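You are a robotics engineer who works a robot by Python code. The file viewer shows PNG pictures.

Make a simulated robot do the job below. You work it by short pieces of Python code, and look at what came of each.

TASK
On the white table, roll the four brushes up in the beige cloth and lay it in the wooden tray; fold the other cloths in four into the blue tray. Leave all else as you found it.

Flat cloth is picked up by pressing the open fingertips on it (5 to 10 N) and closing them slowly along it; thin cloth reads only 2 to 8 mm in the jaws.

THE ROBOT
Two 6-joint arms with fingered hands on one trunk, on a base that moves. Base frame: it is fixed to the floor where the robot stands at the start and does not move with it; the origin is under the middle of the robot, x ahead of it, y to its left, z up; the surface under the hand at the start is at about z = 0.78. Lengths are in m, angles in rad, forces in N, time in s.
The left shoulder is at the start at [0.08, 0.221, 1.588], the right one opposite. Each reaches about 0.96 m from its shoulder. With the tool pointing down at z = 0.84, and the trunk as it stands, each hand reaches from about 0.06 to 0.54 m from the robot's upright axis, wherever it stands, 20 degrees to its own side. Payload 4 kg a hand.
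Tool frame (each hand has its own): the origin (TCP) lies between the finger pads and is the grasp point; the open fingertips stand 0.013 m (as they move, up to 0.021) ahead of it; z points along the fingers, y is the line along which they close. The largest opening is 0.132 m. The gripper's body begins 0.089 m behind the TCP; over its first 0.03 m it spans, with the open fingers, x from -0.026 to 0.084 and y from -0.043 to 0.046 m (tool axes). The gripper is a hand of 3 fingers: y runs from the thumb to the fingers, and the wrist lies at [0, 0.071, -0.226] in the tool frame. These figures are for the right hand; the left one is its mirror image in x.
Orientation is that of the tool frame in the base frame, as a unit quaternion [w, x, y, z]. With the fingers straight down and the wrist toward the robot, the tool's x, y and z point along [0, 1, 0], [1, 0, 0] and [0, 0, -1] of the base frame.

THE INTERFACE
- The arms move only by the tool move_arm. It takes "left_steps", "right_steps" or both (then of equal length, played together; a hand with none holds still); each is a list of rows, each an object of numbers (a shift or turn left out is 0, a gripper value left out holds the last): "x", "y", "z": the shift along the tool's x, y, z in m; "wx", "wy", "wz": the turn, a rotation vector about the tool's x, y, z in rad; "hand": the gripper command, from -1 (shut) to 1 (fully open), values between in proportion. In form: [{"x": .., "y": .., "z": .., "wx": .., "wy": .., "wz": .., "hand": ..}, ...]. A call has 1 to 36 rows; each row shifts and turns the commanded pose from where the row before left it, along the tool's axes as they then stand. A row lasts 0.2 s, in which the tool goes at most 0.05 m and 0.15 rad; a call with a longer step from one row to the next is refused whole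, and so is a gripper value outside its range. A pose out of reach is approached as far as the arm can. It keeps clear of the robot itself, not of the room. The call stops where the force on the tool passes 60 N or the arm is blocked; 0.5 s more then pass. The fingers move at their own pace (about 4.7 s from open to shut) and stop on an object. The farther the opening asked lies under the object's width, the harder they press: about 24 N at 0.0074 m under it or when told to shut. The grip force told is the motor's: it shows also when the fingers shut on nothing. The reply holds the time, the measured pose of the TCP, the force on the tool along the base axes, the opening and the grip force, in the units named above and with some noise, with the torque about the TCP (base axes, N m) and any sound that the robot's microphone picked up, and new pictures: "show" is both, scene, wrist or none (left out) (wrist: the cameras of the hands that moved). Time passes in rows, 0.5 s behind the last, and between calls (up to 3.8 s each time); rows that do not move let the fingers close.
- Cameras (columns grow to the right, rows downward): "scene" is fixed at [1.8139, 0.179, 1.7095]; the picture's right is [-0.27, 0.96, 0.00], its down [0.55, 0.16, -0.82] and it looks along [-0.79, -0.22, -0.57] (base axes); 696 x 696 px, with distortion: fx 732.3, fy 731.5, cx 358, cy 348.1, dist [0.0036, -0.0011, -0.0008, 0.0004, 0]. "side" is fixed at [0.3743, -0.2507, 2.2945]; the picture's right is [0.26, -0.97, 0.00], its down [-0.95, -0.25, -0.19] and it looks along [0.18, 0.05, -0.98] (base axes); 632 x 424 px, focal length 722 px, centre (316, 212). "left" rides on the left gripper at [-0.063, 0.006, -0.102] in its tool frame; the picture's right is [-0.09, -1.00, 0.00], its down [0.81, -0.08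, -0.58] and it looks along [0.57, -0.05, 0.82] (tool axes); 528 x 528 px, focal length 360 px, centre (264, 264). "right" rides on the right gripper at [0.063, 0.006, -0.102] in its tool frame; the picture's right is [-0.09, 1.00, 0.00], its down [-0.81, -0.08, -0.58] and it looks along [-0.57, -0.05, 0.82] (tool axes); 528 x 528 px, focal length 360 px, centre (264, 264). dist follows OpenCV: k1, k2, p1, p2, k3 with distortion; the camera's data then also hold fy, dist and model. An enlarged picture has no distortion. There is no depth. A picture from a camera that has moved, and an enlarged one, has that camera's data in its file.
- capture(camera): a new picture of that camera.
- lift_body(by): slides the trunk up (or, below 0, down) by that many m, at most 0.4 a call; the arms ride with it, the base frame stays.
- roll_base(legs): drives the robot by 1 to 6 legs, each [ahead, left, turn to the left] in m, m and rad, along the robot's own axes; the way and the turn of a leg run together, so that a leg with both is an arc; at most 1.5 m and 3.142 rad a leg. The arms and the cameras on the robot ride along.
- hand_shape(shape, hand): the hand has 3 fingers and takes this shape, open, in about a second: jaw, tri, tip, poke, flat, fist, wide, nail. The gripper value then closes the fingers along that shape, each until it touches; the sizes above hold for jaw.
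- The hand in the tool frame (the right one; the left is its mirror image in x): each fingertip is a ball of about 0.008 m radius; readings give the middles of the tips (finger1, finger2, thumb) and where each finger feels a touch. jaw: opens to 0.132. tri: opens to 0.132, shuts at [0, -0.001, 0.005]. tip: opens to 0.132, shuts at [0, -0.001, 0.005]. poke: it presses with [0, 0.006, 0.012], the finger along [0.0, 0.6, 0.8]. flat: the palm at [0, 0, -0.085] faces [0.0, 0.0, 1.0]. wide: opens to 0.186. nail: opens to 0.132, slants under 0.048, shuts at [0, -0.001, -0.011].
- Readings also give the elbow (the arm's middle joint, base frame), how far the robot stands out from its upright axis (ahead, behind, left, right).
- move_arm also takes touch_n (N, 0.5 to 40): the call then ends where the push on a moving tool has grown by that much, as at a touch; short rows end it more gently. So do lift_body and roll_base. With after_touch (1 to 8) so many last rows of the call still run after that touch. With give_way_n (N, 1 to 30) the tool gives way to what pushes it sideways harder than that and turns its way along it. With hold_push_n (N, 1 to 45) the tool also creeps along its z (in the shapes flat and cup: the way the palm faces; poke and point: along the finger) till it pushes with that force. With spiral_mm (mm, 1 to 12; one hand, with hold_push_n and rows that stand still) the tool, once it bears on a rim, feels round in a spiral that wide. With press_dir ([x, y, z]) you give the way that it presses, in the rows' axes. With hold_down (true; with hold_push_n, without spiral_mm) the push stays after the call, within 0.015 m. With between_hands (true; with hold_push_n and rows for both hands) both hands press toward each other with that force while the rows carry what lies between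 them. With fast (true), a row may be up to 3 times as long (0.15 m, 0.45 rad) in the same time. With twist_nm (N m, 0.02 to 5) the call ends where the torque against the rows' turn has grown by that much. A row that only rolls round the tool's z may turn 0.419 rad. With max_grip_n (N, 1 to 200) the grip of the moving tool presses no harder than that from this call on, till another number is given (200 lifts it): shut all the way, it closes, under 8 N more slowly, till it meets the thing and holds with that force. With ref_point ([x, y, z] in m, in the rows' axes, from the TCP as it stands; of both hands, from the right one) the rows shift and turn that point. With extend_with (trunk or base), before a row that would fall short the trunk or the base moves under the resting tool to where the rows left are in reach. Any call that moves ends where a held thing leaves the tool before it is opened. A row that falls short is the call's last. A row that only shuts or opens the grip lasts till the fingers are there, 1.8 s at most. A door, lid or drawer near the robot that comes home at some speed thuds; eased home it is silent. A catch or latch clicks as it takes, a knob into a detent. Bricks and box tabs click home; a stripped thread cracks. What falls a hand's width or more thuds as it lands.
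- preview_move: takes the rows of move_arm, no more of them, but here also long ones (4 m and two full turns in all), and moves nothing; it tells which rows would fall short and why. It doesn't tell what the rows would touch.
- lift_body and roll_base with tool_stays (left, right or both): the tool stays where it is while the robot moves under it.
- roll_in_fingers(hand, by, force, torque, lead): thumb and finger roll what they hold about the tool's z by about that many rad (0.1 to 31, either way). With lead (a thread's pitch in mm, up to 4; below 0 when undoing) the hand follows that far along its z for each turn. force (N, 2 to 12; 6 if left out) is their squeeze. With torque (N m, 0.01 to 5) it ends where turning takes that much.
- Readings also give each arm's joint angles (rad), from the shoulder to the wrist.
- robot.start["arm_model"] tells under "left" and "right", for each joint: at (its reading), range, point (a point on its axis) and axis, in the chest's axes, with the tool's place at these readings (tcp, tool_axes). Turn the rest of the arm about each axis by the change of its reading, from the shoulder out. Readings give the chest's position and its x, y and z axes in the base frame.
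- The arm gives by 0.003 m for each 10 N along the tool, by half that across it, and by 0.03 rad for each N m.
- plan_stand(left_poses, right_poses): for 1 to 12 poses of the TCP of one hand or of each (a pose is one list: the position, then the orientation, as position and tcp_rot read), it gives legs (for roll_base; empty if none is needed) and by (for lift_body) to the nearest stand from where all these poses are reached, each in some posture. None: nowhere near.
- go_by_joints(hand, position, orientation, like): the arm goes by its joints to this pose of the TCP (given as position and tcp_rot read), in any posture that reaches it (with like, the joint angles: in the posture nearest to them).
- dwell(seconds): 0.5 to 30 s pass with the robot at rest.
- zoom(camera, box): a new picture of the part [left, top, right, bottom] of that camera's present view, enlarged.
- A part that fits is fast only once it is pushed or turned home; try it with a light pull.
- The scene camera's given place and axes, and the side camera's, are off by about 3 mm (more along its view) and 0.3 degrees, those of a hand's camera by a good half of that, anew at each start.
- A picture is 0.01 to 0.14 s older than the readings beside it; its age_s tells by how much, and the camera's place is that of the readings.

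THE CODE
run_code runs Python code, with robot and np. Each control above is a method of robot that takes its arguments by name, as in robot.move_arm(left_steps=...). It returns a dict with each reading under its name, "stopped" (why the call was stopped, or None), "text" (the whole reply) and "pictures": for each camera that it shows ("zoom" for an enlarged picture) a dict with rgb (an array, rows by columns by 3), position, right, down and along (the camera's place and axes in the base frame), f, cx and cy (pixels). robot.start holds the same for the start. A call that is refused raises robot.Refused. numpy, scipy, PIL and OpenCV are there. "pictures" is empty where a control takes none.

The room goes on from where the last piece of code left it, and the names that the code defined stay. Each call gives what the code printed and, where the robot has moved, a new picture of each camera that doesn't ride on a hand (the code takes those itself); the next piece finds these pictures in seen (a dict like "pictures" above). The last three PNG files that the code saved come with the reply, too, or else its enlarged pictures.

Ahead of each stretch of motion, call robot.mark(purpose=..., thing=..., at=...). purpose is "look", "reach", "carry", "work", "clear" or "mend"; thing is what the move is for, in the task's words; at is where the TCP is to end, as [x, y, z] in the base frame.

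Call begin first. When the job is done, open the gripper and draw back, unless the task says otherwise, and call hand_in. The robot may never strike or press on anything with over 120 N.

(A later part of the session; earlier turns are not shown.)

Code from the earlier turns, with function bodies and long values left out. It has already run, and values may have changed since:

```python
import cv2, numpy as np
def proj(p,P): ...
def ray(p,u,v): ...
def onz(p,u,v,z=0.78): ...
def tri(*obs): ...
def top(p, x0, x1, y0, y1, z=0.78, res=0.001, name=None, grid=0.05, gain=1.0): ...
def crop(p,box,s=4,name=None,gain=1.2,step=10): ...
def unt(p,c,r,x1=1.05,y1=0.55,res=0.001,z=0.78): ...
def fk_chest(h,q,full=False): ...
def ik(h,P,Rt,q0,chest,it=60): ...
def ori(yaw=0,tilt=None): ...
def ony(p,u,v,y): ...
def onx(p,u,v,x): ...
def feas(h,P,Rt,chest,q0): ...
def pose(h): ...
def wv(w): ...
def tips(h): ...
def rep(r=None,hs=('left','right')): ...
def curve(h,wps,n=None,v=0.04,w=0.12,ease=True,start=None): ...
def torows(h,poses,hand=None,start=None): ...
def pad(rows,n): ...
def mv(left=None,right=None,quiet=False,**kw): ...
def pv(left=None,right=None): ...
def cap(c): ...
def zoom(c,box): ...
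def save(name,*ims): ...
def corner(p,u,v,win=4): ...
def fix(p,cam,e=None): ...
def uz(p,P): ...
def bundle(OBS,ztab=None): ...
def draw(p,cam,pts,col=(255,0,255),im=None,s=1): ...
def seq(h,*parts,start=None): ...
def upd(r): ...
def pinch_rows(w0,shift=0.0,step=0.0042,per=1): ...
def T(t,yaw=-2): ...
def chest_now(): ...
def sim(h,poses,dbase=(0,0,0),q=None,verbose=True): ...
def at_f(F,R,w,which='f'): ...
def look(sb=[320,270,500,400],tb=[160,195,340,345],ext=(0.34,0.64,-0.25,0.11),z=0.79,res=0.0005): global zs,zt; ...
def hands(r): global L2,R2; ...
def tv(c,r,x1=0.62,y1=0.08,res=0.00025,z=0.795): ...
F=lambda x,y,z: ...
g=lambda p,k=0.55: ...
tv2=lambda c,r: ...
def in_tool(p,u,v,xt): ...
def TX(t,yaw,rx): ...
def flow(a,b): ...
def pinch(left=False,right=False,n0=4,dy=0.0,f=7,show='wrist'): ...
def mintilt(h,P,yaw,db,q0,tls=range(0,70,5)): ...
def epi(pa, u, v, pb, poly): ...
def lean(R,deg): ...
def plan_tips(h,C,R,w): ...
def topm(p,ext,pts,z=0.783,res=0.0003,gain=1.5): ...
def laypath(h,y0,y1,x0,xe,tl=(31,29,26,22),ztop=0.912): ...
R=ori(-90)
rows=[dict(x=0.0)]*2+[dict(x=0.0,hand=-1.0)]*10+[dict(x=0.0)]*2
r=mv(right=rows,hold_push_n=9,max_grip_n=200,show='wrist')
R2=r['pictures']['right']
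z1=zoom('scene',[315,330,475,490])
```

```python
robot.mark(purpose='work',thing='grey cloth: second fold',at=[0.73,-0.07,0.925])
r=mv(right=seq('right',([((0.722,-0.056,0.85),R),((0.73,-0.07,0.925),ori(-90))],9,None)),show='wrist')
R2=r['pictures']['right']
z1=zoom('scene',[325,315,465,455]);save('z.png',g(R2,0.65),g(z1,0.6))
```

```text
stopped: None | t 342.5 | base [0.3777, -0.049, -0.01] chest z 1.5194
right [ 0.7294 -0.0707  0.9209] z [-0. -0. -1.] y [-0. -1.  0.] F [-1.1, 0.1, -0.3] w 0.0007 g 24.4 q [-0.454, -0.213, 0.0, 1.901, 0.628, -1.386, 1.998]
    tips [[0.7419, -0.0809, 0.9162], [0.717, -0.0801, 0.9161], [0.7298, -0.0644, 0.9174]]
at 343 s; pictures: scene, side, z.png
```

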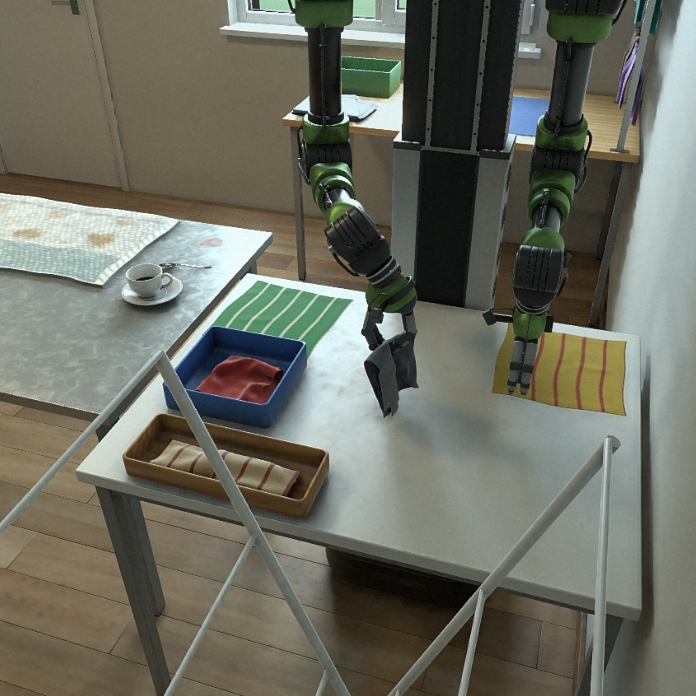

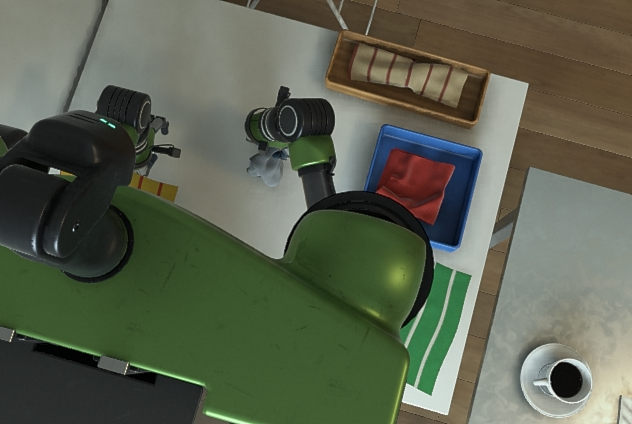

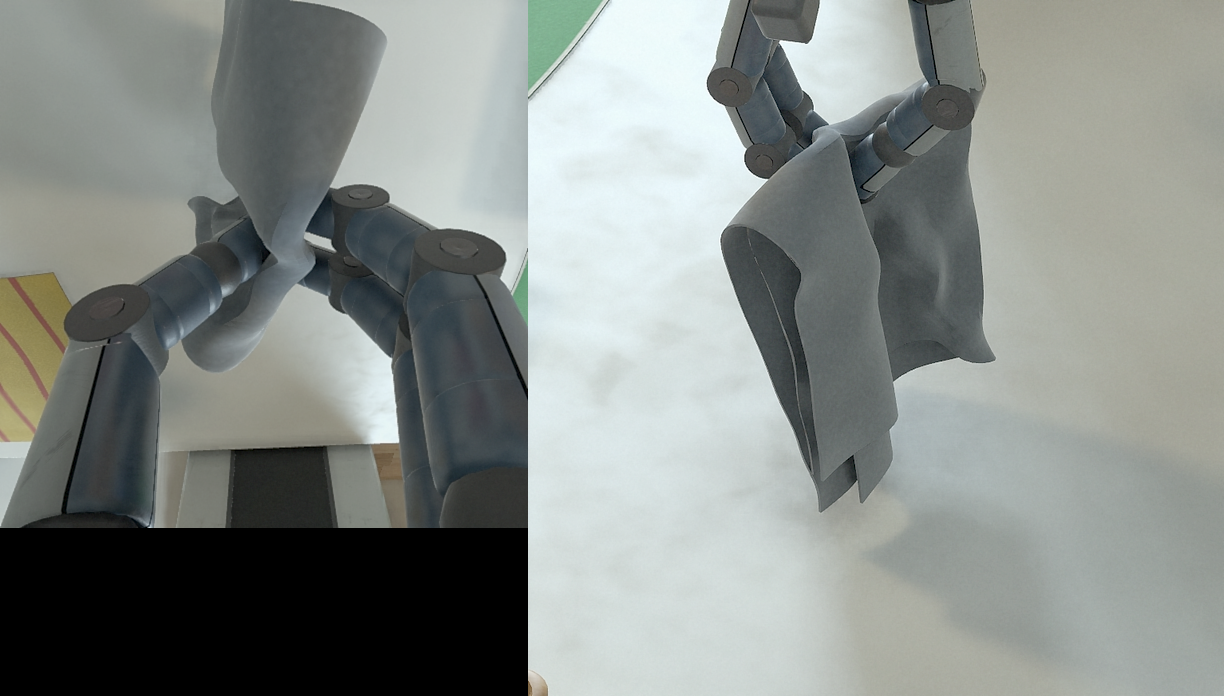

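```python
psR=curve('right',[((0.748,-0.22,0.914),ori(-90)),((0.75,-0.31,0.893),ori(-90)),((0.75,-0.366,0.863),ori(-90)),((0.75,-0.404,0.829),ori(-90))],n=20)
sim('right',psR)
r=pv(right=torows('right',psR))
if 'fall short' not in r['text']:
    robot.mark(purpose='carry',thing='grey cloth into the blue tray',at=[0.75,-0.404,0.829])
    r=mv(right=torows('right',psR),show='wrist')
    R2=r['pictures']['right'];save('h.png',g(R2,0.7))
    z1=zoom('scene',[155,285,315,445]);zt=zoom('side',[340,110,520,260]);save('z.png',g(z1,0.65),g(zt,0.7))
```

```text
right elbow y max -0.260 min -0.287, z min 1.14 | wrist y max -0.150 z min 1.05 | err max 0.0002 at 19 | dq max 0.08 | q end [ 0.6  -0.03  0.    1.45  0.58 -1.82  1.  ]
every row is in reach
right fingertips at the last pose, as now bent (base frame): [[0.763, -0.413, 0.824], [0.739, -0.412, 0.823], [0.751, -0.397, 0.825]]
stopped: None | t 347.6 | base [0.3777, -0.049, -0.01] chest z 1.5194
right [ 0.751  -0.4034  0.8272] z [ 0.  0. -1.] y [-0. -1. -0.] F [-0.7, 0.9, 0.1] w 0.0007 g 24.1 q [0.599, -0.037, 0.0, 1.454, 0.579, -1.815, 0.991]
    tips [[0.7636, -0.4135, 0.8225], [0.7387, -0.4127, 0.8222], [0.7514, -0.3971, 0.8237]]
at 348 s; pictures: scene, side, h.png, z.png
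```

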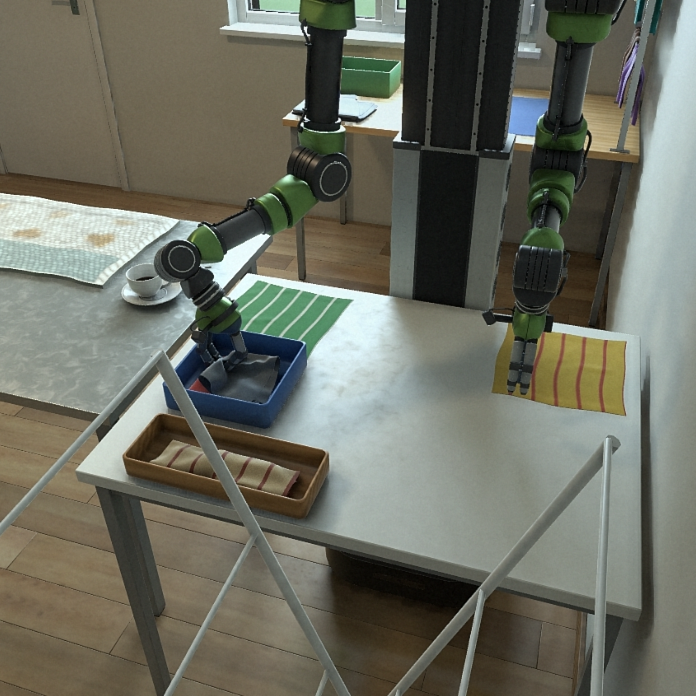

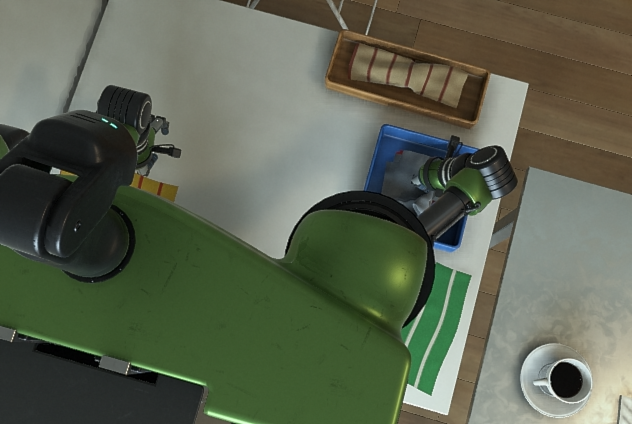

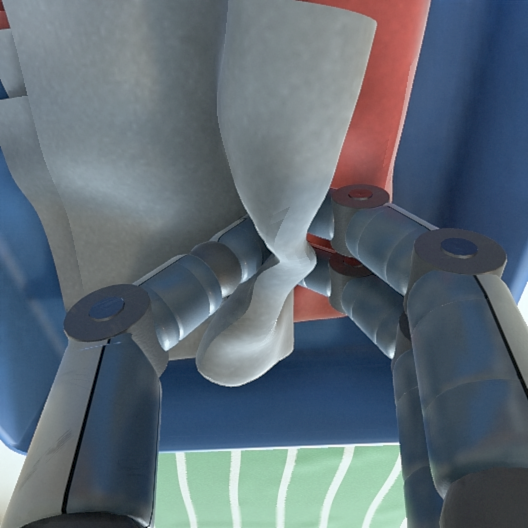

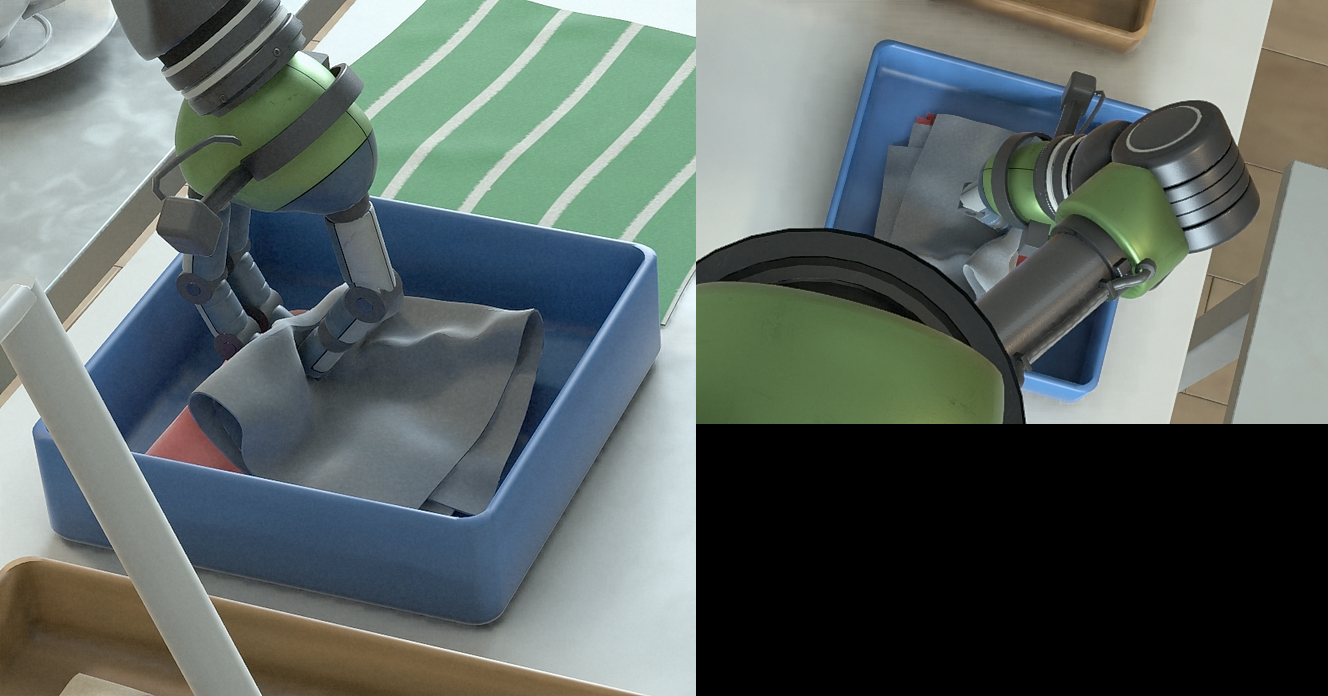

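```python
R=ori(-90,[10,0,0])
rows=seq('right',([((0.75,-0.408,0.830),R)],2,None),([((0.75,-0.408,0.832),R)],3,wv(0.036)),([((0.75,-0.418,0.86),R),((0.75,-0.42,0.895),ori(-90,[4,0,0]))],5,None))
r=pv(right=rows)
robot.mark(purpose='clear',thing='grey cloth',at=[0.75,-0.42,0.895])
r=mv(right=rows,show='wrist')
R2=r['pictures']['right'];save('h.png',g(R2,0.7))
z1=zoom('scene',[155,285,315,445]);zt=zoom('side',[340,110,520,260]);save('z.png',g(z1,0.65),g(zt,0.7))
```

```text
right hand would fall short: row 8, 10 (row 8: joint 5 at its end (1 is at the shoulder); short by 0.009 m and 0.017 rad; the last pose is in reach with the trunk moved by 0.05 m; with extend_with the robot looks for a place from which the rows are in reach)
right fingertips at the last pose, as now bent (base frame): [[0.762, -0.43, 0.891], [0.738, -0.429, 0.89], [0.75, -0.414, 0.893]]
stopped: None | t 350.2 | base [0.3777, -0.049, -0.01] chest z 1.5194
right [ 0.7505 -0.418   0.8618] z [ 0.    0.16 -0.99] y [ 0.   -0.99 -0.16] F [-0.8, -0.5, -0.3] w 0.0359 g 0.1 q [0.702, 0.031, 0.0, 1.442, 0.682, -2.009, 0.981]
    tips [[0.7629, -0.4434, 0.853], [0.7389, -0.4436, 0.8519], [0.7507, -0.3904, 0.8624]]
at 350 s; pictures: scene, side, h.png, z.png
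```

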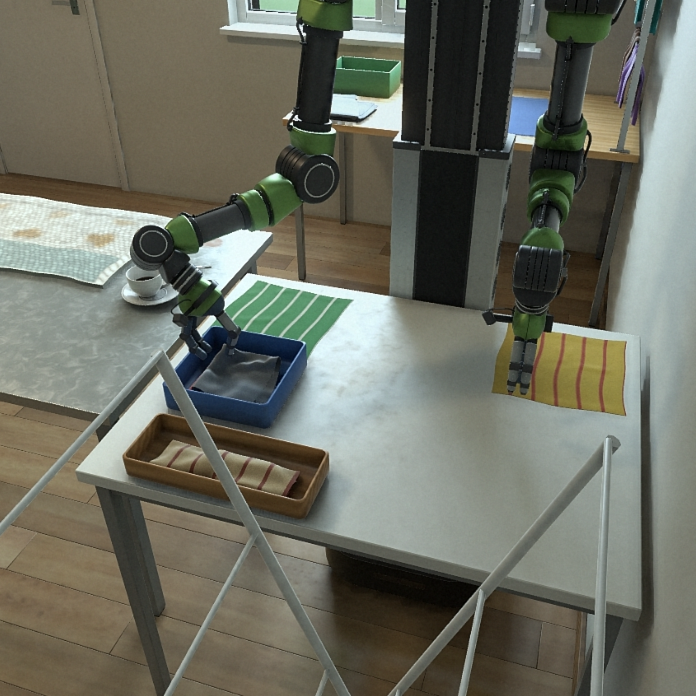

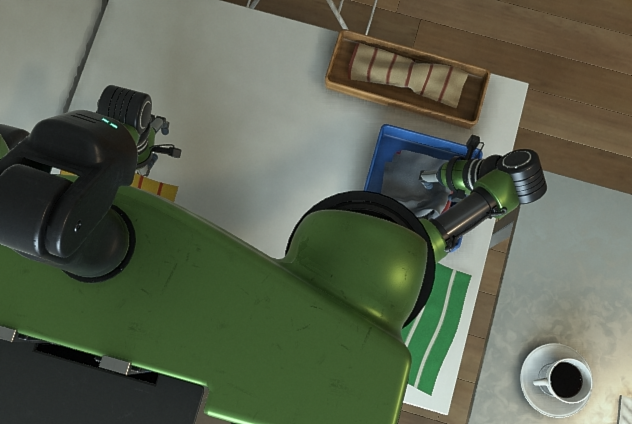

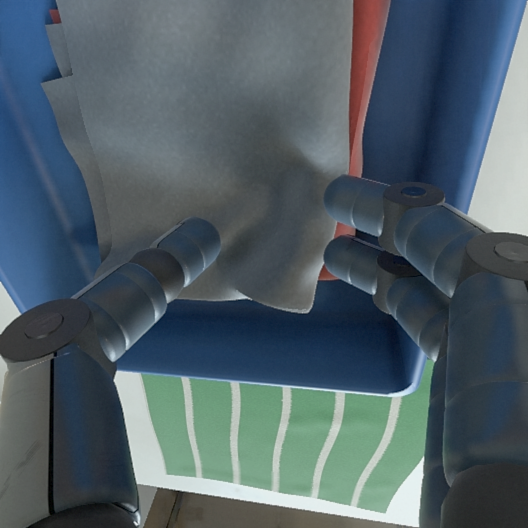

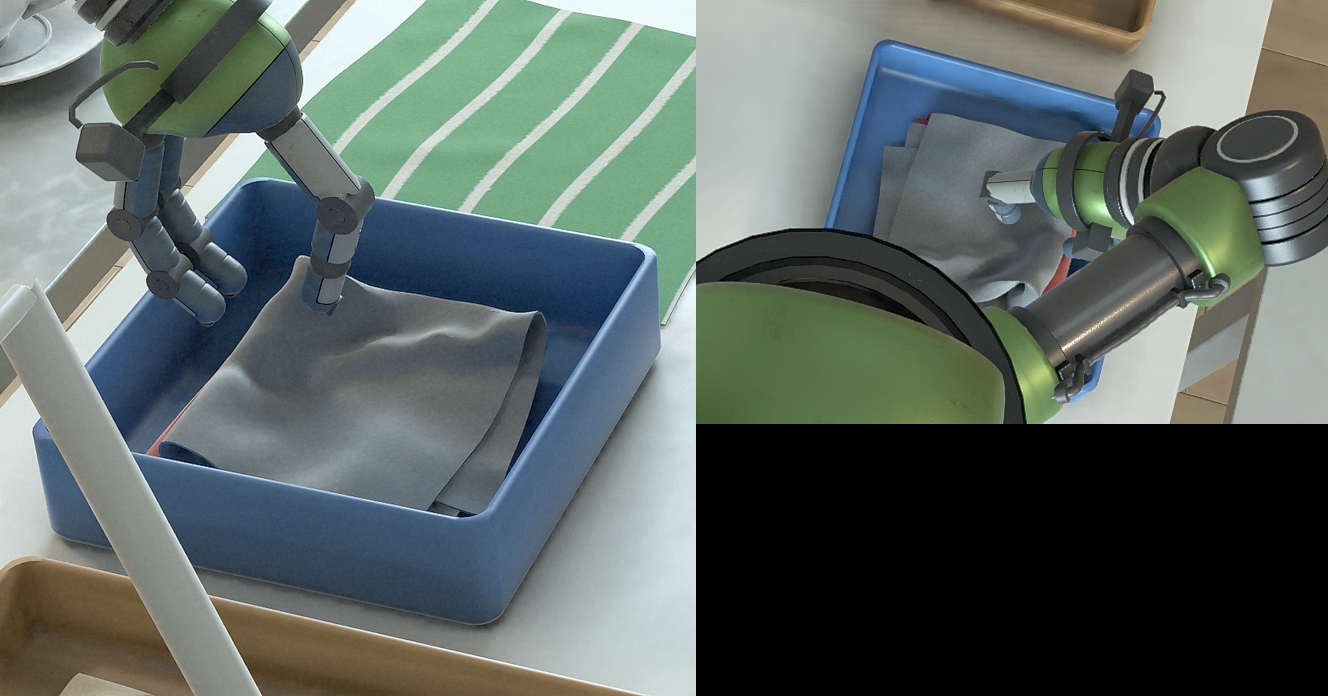

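```python
for bx in (0.21,0.24):
  for dz in (0,-0.03):
    db=(bx-0.3777,0,dz);print('base',bx,'dz',dz)
    for nm,h,P,yw,q0 in [('yellow R','right',(0.5,0.144,0.797),0,[-0.9,0,0,1.3,0.5,-1.3,0.9]),('yellow L','left',(0.5,0.28,0.797),0,[0.4,-0.2,0,1.5,0,-1.7,-0.4]),
      ('green L','left',(0.487,-0.283,0.797),-5,[-0.9,0,0,1.3,0.5,-1.3,0.9]),('green R','right',(0.487,-0.495,0.797),-5,[0.6,-0.2,0,1.5,0,-1.7,-0.6]),
      ('tray','right',(0.75,-0.41,0.83),-90,[0.4,0.3,0,1.0,0.6,-1.5,1.0]),('tray hi','right',(0.75,-0.3,0.91),-90,[0.1,0.3,0,1.0,0.6,-1.5,1.3])]:
        print('  ',nm,mintilt(h,P,yw,db,q0,range(0,30,3)))
```

```text
base 0.21 dz 0
   yellow R (0, np.float64(-0.094), [-0.98, 0.5, 0.0, 0.6, 0.56, -1.55, 0.83])
   yellow L (3, np.float64(0.158), [0.4, -0.19, 0.0, 1.52, -0.25, -1.93, -0.4])
   green L (3, np.float64(-0.068), [-1.06, 0.71, 0.0, 0.22, 0.53, -1.37, 0.75])
   green R (0, np.float64(-0.293), [0.7, -0.01, 0.0, 1.33, -0.4, -1.89, -0.63])
   tray (0, np.float64(-0.351), [0.42, 0.44, 0.0, 0.82, 0.62, -1.59, 1.05])
   tray hi (0, np.float64(-0.299), [0.2, 0.25, 0.0, 1.34, 0.69, -1.72, 1.42])
base 0.21 dz -0.03
   yellow R (0, np.float64(-0.115), [-0.98, 0.43, 0.0, 0.83, 0.56, -1.68, 0.91])
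   yellow L (9, np.float64(0.144), [0.43, -0.27, 0.0, 1.7, -0.23, -1.92, -0.45])
   green L (0, np.float64(-0.031), [-1.04, 0.56, 0.0, 0.6, 0.56, -1.61, 0.85])
   green R (3, np.float64(-0.28), [0.72, -0.07, 0.0, 1.49, -0.39, -1.94, -0.69])
   tray (0, np.float64(-0.345), [0.42, 0.4, 0.0, 0.98, 0.63, -1.68, 1.12])
   tray hi (0, np.float64(-0.298), [0.2, 0.25, 0.0, 1.43, 0.7, -1.79, 1.48])
base 0.24 dz 0
   yellow R (0, np.float64(-0.111), [-1.03, 0.42, 0.0, 0.74, 0.58, -1.57, 0.9])
   yellow L (0, np.float64(0.151), [0.42, -0.23, 0.0, 1.54, -0.28, -1.96, -0.43])
   green L (0, np.float64(-0.047), [-1.09, 0.61, 0.0, 0.41, 0.58, -1.46, 0.81])
   green R (0, np.float64(-0.278), [0.75, -0.07, 0.0, 1.4, -0.44, -1.88, -0.69])
   tray (0, np.float64(-0.341), [0.44, 0.34, 0.0, 0.98, 0.62, -1.65, 1.06])
   tray hi (0, np.float64(-0.294), [0.22, 0.17, 0.0, 1.45, 0.69, -1.75, 1.43])
base 0.24 dz -0.03
   yellow R (0, np.float64(-0.128), [-1.03, 0.36, 0.0, 0.93, 0.59, -1.69, 0.97])
   yellow L (6, np.float64(0.135), [0.46, -0.31, 0.0, 1.72, -0.27, -1.94, -0.48])
   green L (0, np.float64(-0.015), [-1.09, 0.49, 0.0, 0.73, 0.58, -1.63, 0.92])
   green R (0, np.float64(-0.272), [0.75, -0.1, 0.0, 1.51, -0.45, -1.96, -0.73])
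   tray (0, np.float64(-0.336), [0.44, 0.3, 0.0, 1.12, 0.63, -1.74, 1.13])
   tray hi (0, np.float64(-0.294), [0.22, 0.17, 0.0, 1.54, 0.7, -1.82, 1.49])
at 350 s; pictures: none, as the robot has not moved
```

```python
for dz in (0,0.015):
    db=(0.24-0.3777,0,dz)
    print(dz,mintilt('left',(0.5,0.352,0.797),0,db,[0.6,-0.2,0,1.5,0,-1.7,-0.6],range(0,30,2)),mintilt('right',(0.5,0.148,0.795),0,db,[-0.9,0,0,1.3,0.5,-1.3,0.9],range(0,30,2)))
psR=curve('right',[((0.748,-0.40,0.885),ori(-88,[0,-3,0])),((0.70,-0.18,0.89),ori(-45,[0,-10,0])),((0.65,0.075,0.865),T(14,0))])
psL=curve('left',[((0.66,0.29,0.865),T(18,0))],n=10);psL+=[psL[-1]]*(len(psR)-10)
print(len(psR));sim('right',psR);sim('left',psL)
r=pv(left=torows('left',psL),right=torows('right',psR))
```

```text
0 (0, np.float64(0.163), [0.64, -0.14, 0.0, 1.46, -0.41, -1.89, -0.64]) (0, np.float64(-0.105), [-1.04, 0.44, 0.0, 0.7, 0.58, -1.56, 0.89])
0.015 (0, np.float64(0.166), [0.64, -0.12, 0.0, 1.4, -0.4, -1.85, -0.63]) (0, np.float64(-0.09), [-1.04, 0.5, 0.0, 0.55, 0.59, -1.48, 0.84])
18
right elbow y max -0.217 min -0.302, z min 1.14 | wrist y max 0.075 z min 1.09 | err max 0.0000 at 7 | dq max 0.17 | q end [-1.04  0.07  0.    1.47  0.39 -1.77  1.06]
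left elbow y max 0.166 min 0.115, z min 1.16 | wrist y max 0.290 z min 1.10 | err max 0.0002 at 0 | dq max 0.07 | q end [ 0.55 -0.39  0.    1.9  -0.2  -1.84 -0.56]
left hand would fall short: row 6, 7, 8, 9, 10 (row 6: the arm would meet the robot's body; short by 0.016 m and 0.0 rad; another posture of the arm reaches the last pose; with extend_with the robot looks for a place from which the rows are in reach)
left fingertips at the last pose, as now bent (base frame): [[0.688, 0.278, 0.869], [0.688, 0.302, 0.869], [0.633, 0.29, 0.852]]
right fingertips at the last pose, as now bent (base frame): [[0.677, 0.088, 0.868], [0.677, 0.064, 0.868], [0.625, 0.076, 0.856]]
at 350 s; pictures: scene, side
```

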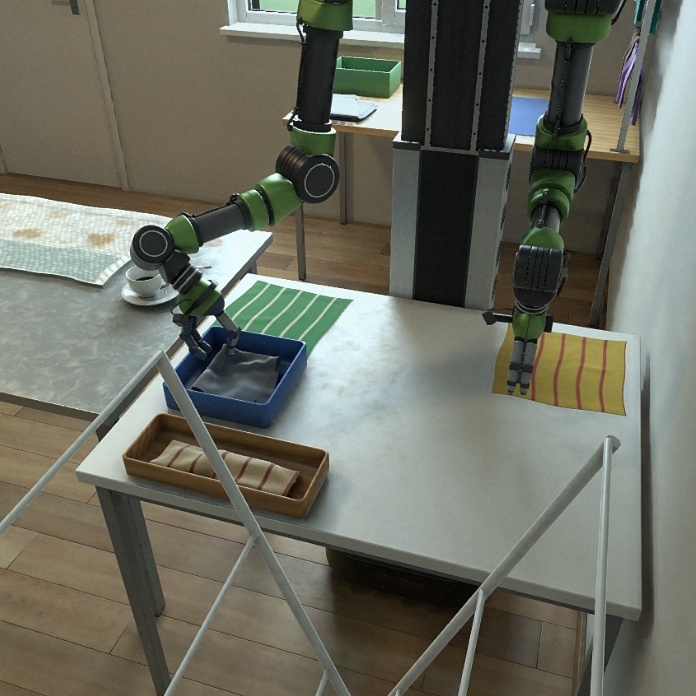

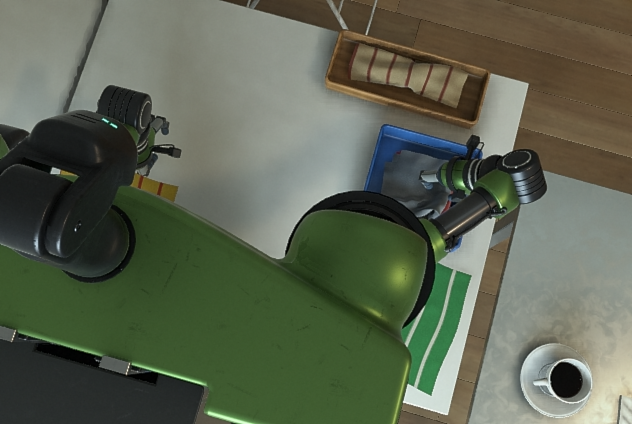

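```python
off=0.3777-0.235
psL=curve('left',[((0.69,0.275,0.845),T(13,0))],n=10);psL+=[psL[-1]]*(len(psR)-10)
psL2=curve('left',[((0.5+off+0.008,0.345,0.82),T(4,0)),((0.5+off,0.352,0.797),T(0,0))],start=psL[-1],n=8)
psR=curve('right',[((0.748,-0.40,0.885),ori(-88,[0,-3,0])),((0.71,-0.18,0.885),ori(-45,[0,-9,0])),((0.68,0.06,0.845),T(9,0))],n=18)
psR2=curve('right',[((0.5+off+0.008,0.14,0.82),T(3,0)),((0.5+off,0.148,0.797),T(0,0))],start=psR[-1],n=8)
sim('left',psL+psL2);sim('right',psR+psR2)
r=pv(left=torows('left',psL+psL2),right=torows('right',psR+psR2))
```

```text
left elbow y max 0.167 min 0.144, z min 1.14 | wrist y max 0.352 z min 1.02 | err max 0.0002 at 0 | dq max 0.07 | q end [ 0.63 -0.13  0.    1.45 -0.41 -1.9  -0.64]
right elbow y max -0.104 min -0.295, z min 1.14 | wrist y max 0.148 z min 1.02 | err max 0.0000 at 25 | dq max 0.16 | q end [-1.03  0.45  0.    0.69  0.58 -1.56  0.89]
every row is in reach
left fingertips at the last pose, as now bent (base frame): [[0.671, 0.341, 0.792], [0.671, 0.365, 0.792], [0.613, 0.353, 0.793]]
right fingertips at the last pose, as now bent (base frame): [[0.669, 0.161, 0.794], [0.669, 0.137, 0.794], [0.616, 0.149, 0.795]]
at 350 s; pictures: scene, side
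```

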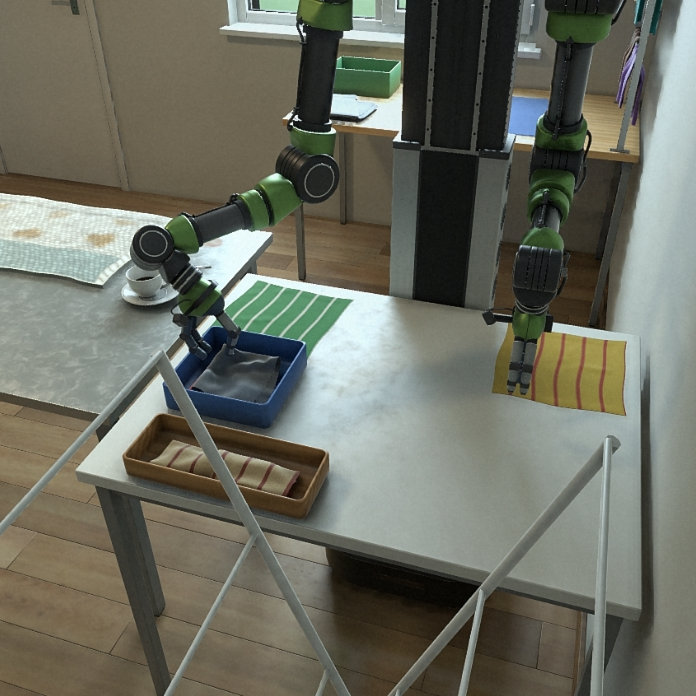

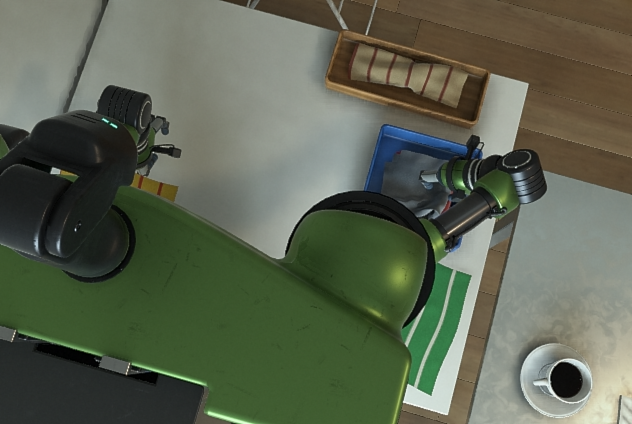

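```python
robot.mark(purpose='reach',thing='yellow cloth',at=[0.537,0.06,0.845])
r=mv(left=torows('left',psL,wv(0.04)),right=torows('right',psR,wv(0.04)))
r=upd(robot.roll_base(legs=[[-off,0,0]]));rep(r)
L2=cap('left');R2=cap('right');save('h.png',g(L2,0.7),g(R2,0.7))
zs=zoom('scene',[470,280,660,470]);zt=zoom('side',[340,110,520,260]);save('z.png',g(zs,0.7),g(zt,0.7))
```

```text
stopped: None | t 354.9 | base [0.3777, -0.049, -0.01] chest z 1.5194
left [0.6902 0.276  0.8449] z [ 0.23  0.01 -0.97] y [ 0.97 -0.    0.23] F [0.3, 0.1, -0.2] w 0.0414 g 0.1 q [0.403, -0.29, 0.0, 1.773, -0.192, -1.909, -0.419]
    tips [[0.7189, 0.2639, 0.8471], [0.718, 0.2879, 0.846], [0.6618, 0.2755, 0.834]]
right [0.6809 0.0602 0.8465] z [ 0.15  0.   -0.99] y [ 0.99 -0.    0.15] F [-0.7, -0.1, 0.0] w 0.0396 g 0.1 q [-0.913, 0.119, 0.0, 1.354, 0.435, -1.806, 0.937]
    tips [[0.7092, 0.0721, 0.8451], [0.7093, 0.0479, 0.8454], [0.6524, 0.06, 0.8385]]
stopped: None | t 357.1 | base [0.2374, -0.0454, -0.005] chest z 1.5194
left [0.548  0.2778 0.8441] z [ 0.23  0.   -0.97] y [0.97 0.   0.23] F [0.0, 0.7, -0.2] w 0.0403 g 0.1 q [0.405, -0.288, 0.0, 1.77, -0.19, -1.911, -0.421]
    tips [[0.5768, 0.2657, 0.8462], [0.5758, 0.2897, 0.8451], [0.521, 0.2779, 0.8332]]
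right [0.5389 0.0618 0.8463] z [ 0.15  0.   -0.99] y [ 0.99 -0.    0.15] F [-0.9, 0.5, -0.1] w 0.0396 g 0.0 q [-0.913, 0.119, 0.0, 1.354, 0.435, -1.806, 0.937]
    tips [[0.5671, 0.0737, 0.8448], [0.5673, 0.0495, 0.8451], [0.5104, 0.0616, 0.8383]]
at 357 s; pictures: scene, side, h.png, z.png
```

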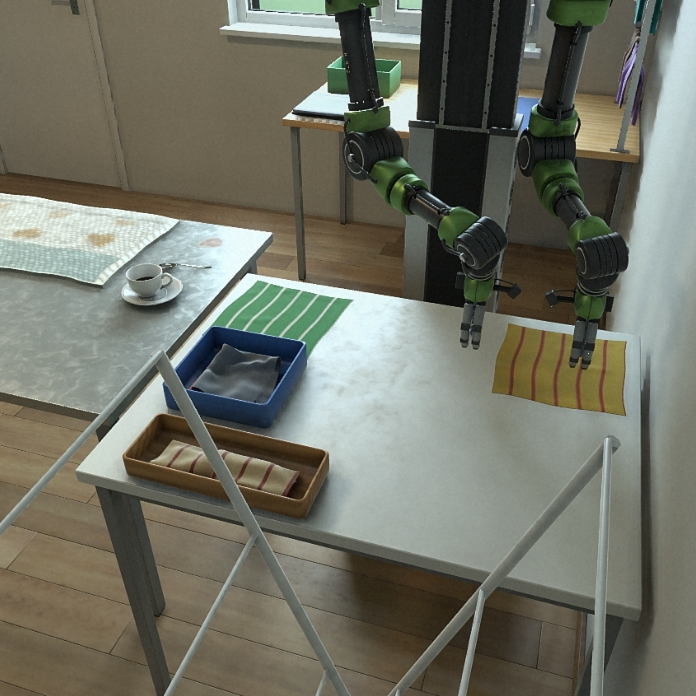

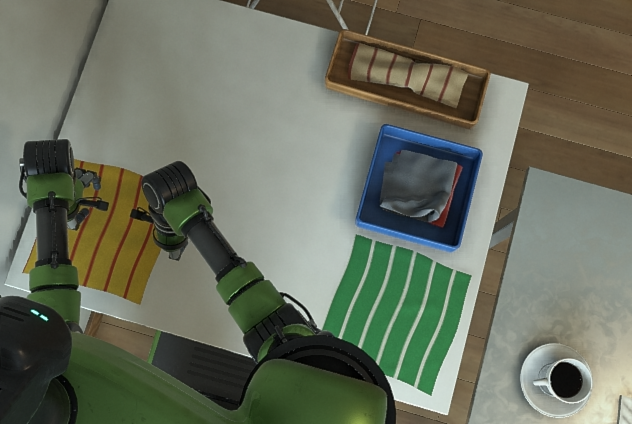

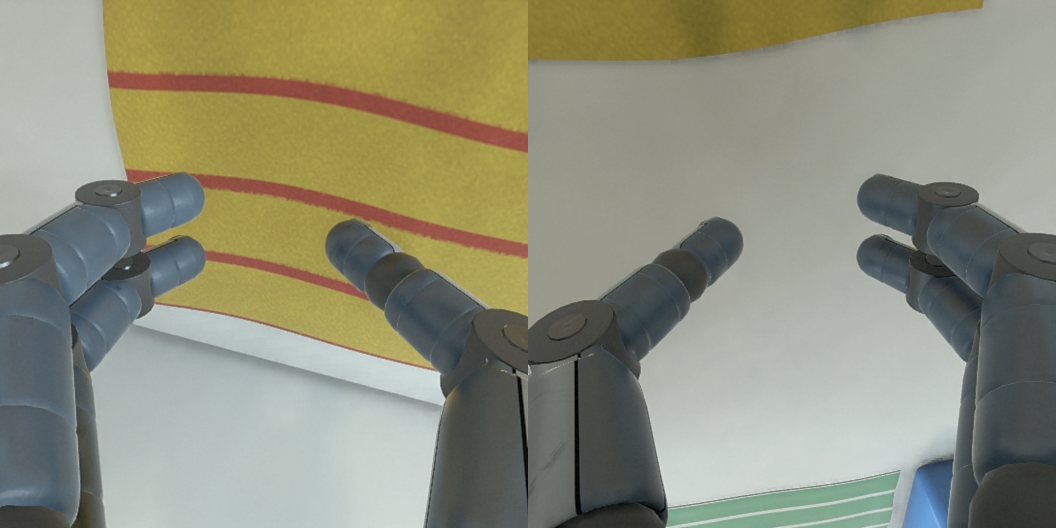

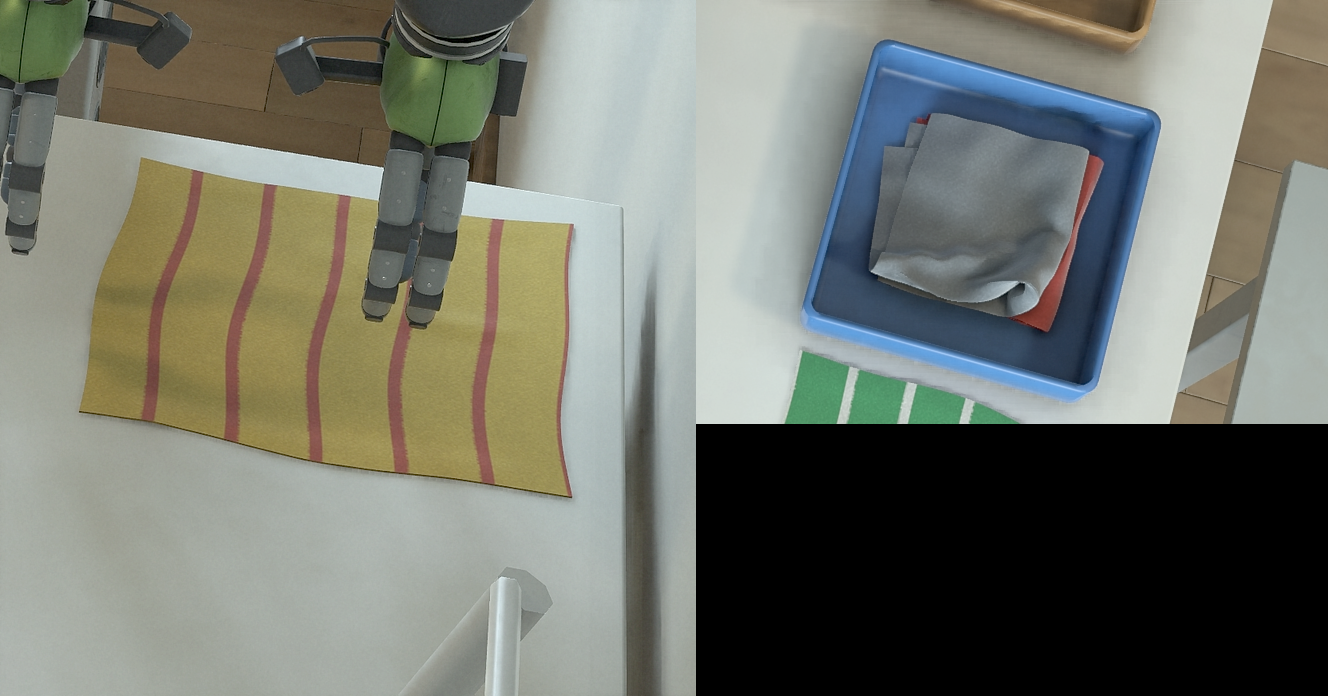

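```python
fs=fix(zs,'scene');fl=fix(L2,'left')
CL=np.array([0.5,0.350,0.7975]);CR=np.array([0.5,0.139,0.7975]);R0_=lean(ori(0),0.5)
pts=plan_tips('left',CL,R0_,0.04)+plan_tips('right',CR,R0_,0.04)
save('a.png',topm(fs,(0.34,0.66,0.08,0.46),pts,z=0.7815,res=0.0005,gain=1.3),topm(fl,(0.34,0.66,0.2,0.46),pts,z=0.7815,res=0.0005,gain=1.3))
```

```text
at 357 s; pictures: a.png
```

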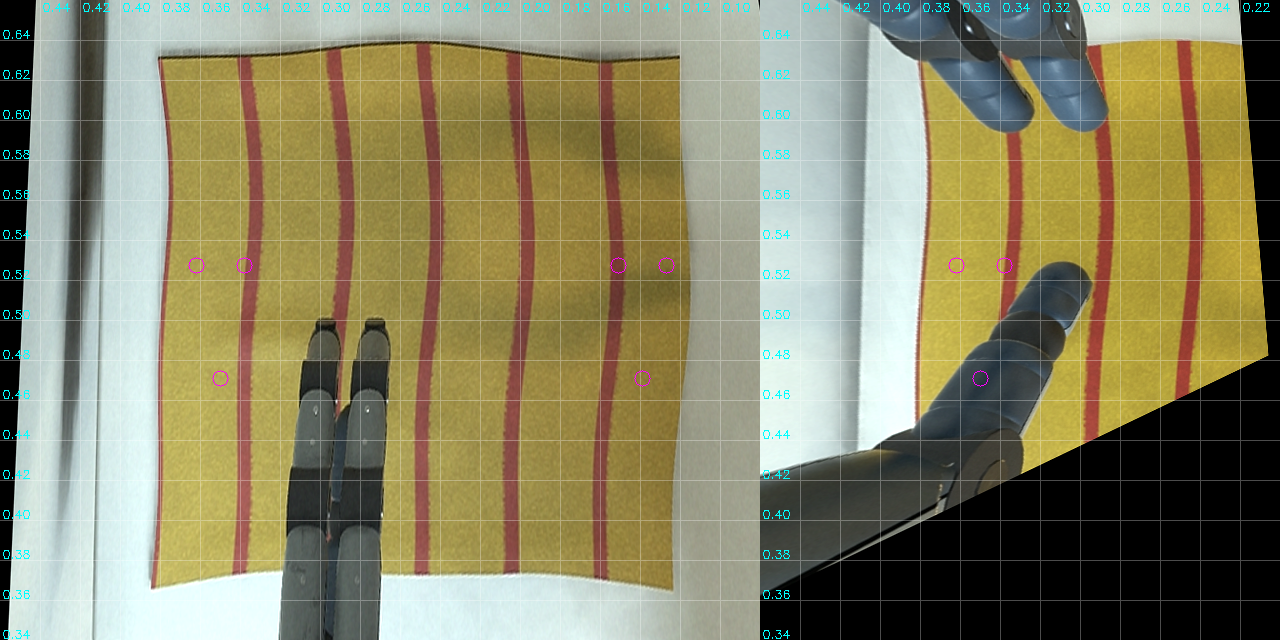

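```python
CL=np.array([0.502,0.350,0.7975]);CR=np.array([0.500,0.142,0.7975]);R0_=lean(ori(0),0.3)
psL=curve('left',[(CL+[0.008,-0.007,0.022],T(4,0)),(CL,R0_)],n=8);psR=curve('right',[(CR+[0.008,-0.007,0.022],T(3,0)),(CR,R0_)],n=8)
r=pv(left=torows('left',psL),right=torows('right',psR))
if 'fall short' not in r['text']:
    robot.mark(purpose='reach',thing='yellow cloth, middle line',at=CR.tolist())
    r=mv(left=torows('left',psL),right=torows('right',psR))
    if r['stopped'] is None:
        r=pinch(left=True,right=True,n0=5,f=9);L2=r['pictures']['left'];R2=r['pictures']['right'];save('h.png',g(L2,0.7),g(R2,0.7))
    zs=zoom('scene',[470,260,670,460]);save('z.png',g(zs,0.7))
```

```text
every row is in reach
left fingertips at the last pose, as now bent (base frame): [[0.529, 0.337, 0.793], [0.529, 0.361, 0.793], [0.472, 0.349, 0.794]]
right fingertips at the last pose, as now bent (base frame): [[0.527, 0.154, 0.793], [0.527, 0.13, 0.793], [0.47, 0.142, 0.794]]
stopped: None | t 359.9 | base [0.2375, -0.0454, -0.005] chest z 1.5194
left [0.5017 0.3491 0.7979] z [-0.01  0.   -1.  ] y [ 1.    0.   -0.01] F [0.2, 0.0, -0.1] w 0.0403 g 0.0 q [0.609, -0.136, 0.0, 1.466, -0.4, -1.911, -0.623]
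    tips [[0.5302, 0.337, 0.7933], [0.529, 0.361, 0.7923], [0.4729, 0.3492, 0.7936]]
right [0.4996 0.1424 0.7981] z [ 0.  0. -1.] y [1. 0. 0.] F [-1.1, -0.6, 0.5] w 0.0396 g 0.0 q [-1.021, 0.396, 0.0, 0.789, 0.579, -1.593, 0.904]
    tips [[0.5273, 0.1543, 0.7924], [0.5275, 0.1301, 0.7927], [0.4702, 0.1422, 0.7945]]
stopped: None | t 365.5 | base [0.2375, -0.0454, -0.005] chest z 1.5195
left [0.5024 0.3489 0.7943] z [-0. -0. -1.] y [ 1. -0. -0.] F [0.9, -1.8, 10.0] w 0.0 g 24.2 q [0.611, -0.129, 0.0, 1.445, -0.396, -1.899, -0.62]
    tips [[0.5064, 0.3365, 0.7897], [0.5045, 0.3607, 0.7899], [0.494, 0.349, 0.791]]
right [0.5004 0.144  0.794 ] z [ 0.  0. -1.] y [ 1. -0.  0.] F [0.6, 1.8, 7.9] w 0.0007 g 23.9 q [-1.023, 0.417, 0.0, 0.742, 0.579, -1.569, 0.888]
    tips [[0.5068, 0.1554, 0.7903], [0.5069, 0.1324, 0.7892], [0.4946, 0.144, 0.7915]]
at 366 s; pictures: scene, side, h.png, z.png
```

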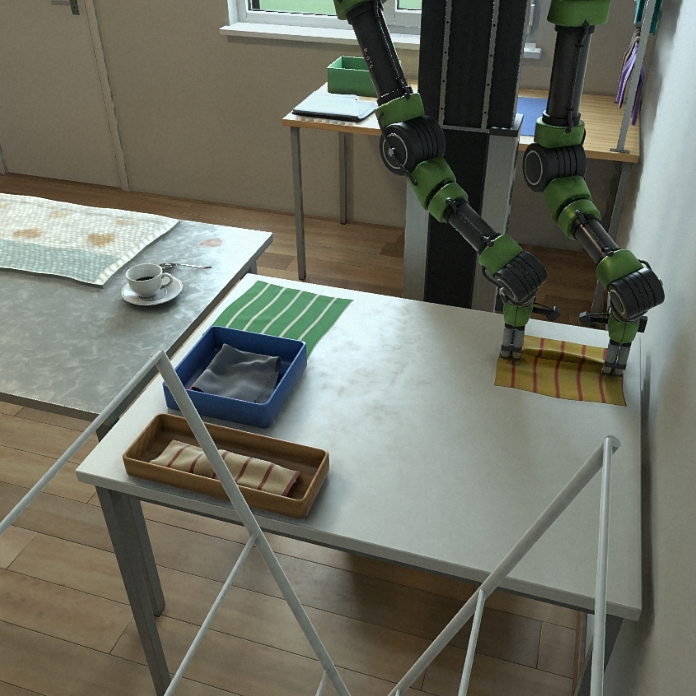

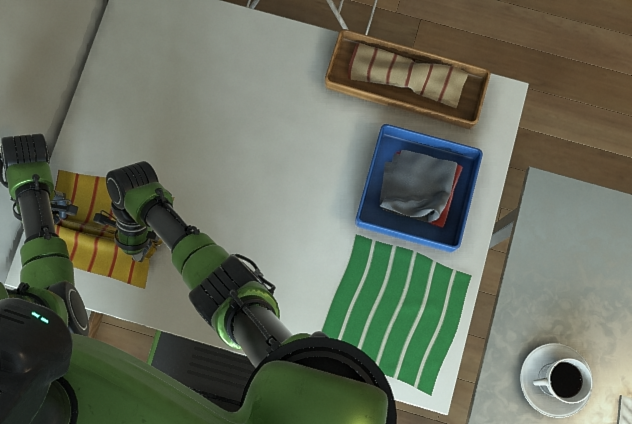

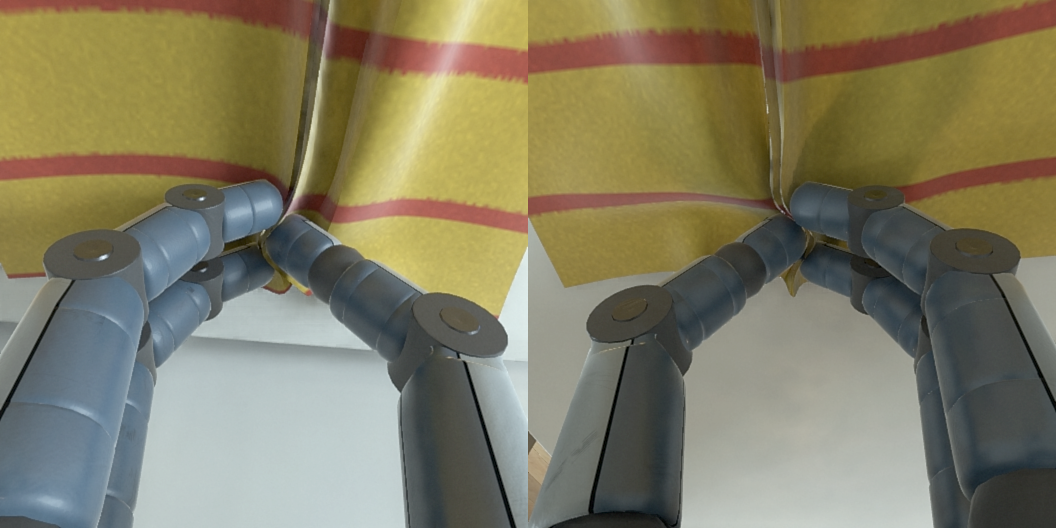

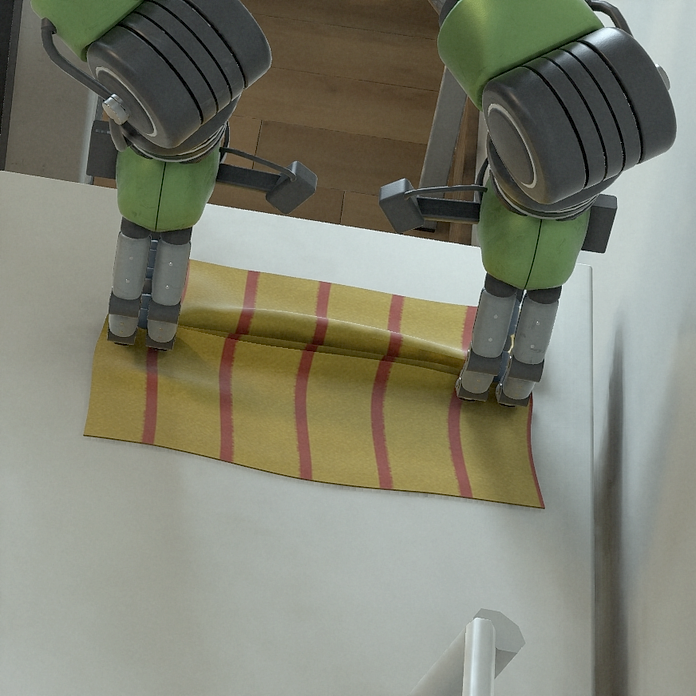

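```python
span=0.204
way=[((0.522,0.335,0.835),10),((0.585,0.275,0.91),27),((0.665,0.12,0.94),32),((0.685,0.043,0.94),32)]
psL=curve('left',[(P,T(t,0)) for P,t in way],n=17);psR=curve('right',[(np.array(P)-[0,span,0],T(t,0)) for P,t in way],n=17)
print([round(float(np.linalg.norm(a[0]-b[0])),4) for a,b in zip(psL,psR)])
sim('left',psL);sim('right',psR)
r=pv(left=torows('left',psL),right=torows('right',psR))
if 'fall short' not in r['text']:
    robot.mark(purpose='work',thing='yellow cloth: first fold',at=[0.685,-0.161,0.94])
    r=mv(left=torows('left',psL),right=torows('right',psR),show='wrist');hands(r)
    zs=zoom('scene',[310,290,490,470]);zt=zoom('side',[170,100,370,240]);save('z.png',g(zs,0.7),g(zt,0.7))
```

```text
[0.2048, 0.2047, 0.2045, 0.2045, 0.2046, 0.2047, 0.2047, 0.2048, 0.2047, 0.2047, 0.2046, 0.2044, 0.2043, 0.2042, 0.2041, 0.2041, 0.204]
left elbow y max 0.182 min 0.135, z min 1.14 | wrist y max 0.347 z min 1.03 | err max 0.0000 at 6 | dq max 0.12 | q end [-0.39 -0.12  0.    1.87  0.06 -1.88  0.41]
right elbow y max -0.121 min -0.273, z min 1.14 | wrist y max 0.141 z min 1.03 | err max 0.0000 at 1 | dq max 0.13 | q end [-0.34 -0.13  0.    1.89  0.05 -1.89  0.34]
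every row is in reach
left fingertips at the last pose, as now bent (base frame): [[0.69, 0.031, 0.934], [0.688, 0.055, 0.934], [0.677, 0.043, 0.929]]
right fingertips at the last pose, as now bent (base frame): [[0.691, -0.15, 0.936], [0.692, -0.174, 0.937], [0.681, -0.162, 0.931]]
stopped: None | t 370.1 | base [0.2375, -0.0454, -0.005] chest z 1.5194
left [0.6834 0.0431 0.936 ] z [ 0.53  0.   -0.85] y [ 0.85 -0.    0.53] F [-0.7, -0.5, 0.3] w 0.0 g 24.1 q [-0.393, -0.131, 0.0, 1.88, 0.058, -1.878, 0.414]
    tips [[0.6892, 0.0307, 0.9342], [0.6875, 0.0549, 0.9334], [0.6778, 0.0432, 0.929]]
right [ 0.6843 -0.1625  0.9361] z [ 0.53 -0.   -0.85] y [0.85 0.   0.53] F [-1.8, 2.4, -1.1] w 0.0 g 24.0 q [-0.342, -0.143, 0.0, 1.89, 0.047, -1.881, 0.347]
    tips [[0.6908, -0.1507, 0.9351], [0.6921, -0.1747, 0.9358], [0.6807, -0.1625, 0.9309]]
at 370 s; pictures: scene, side, h.png, z.png
```

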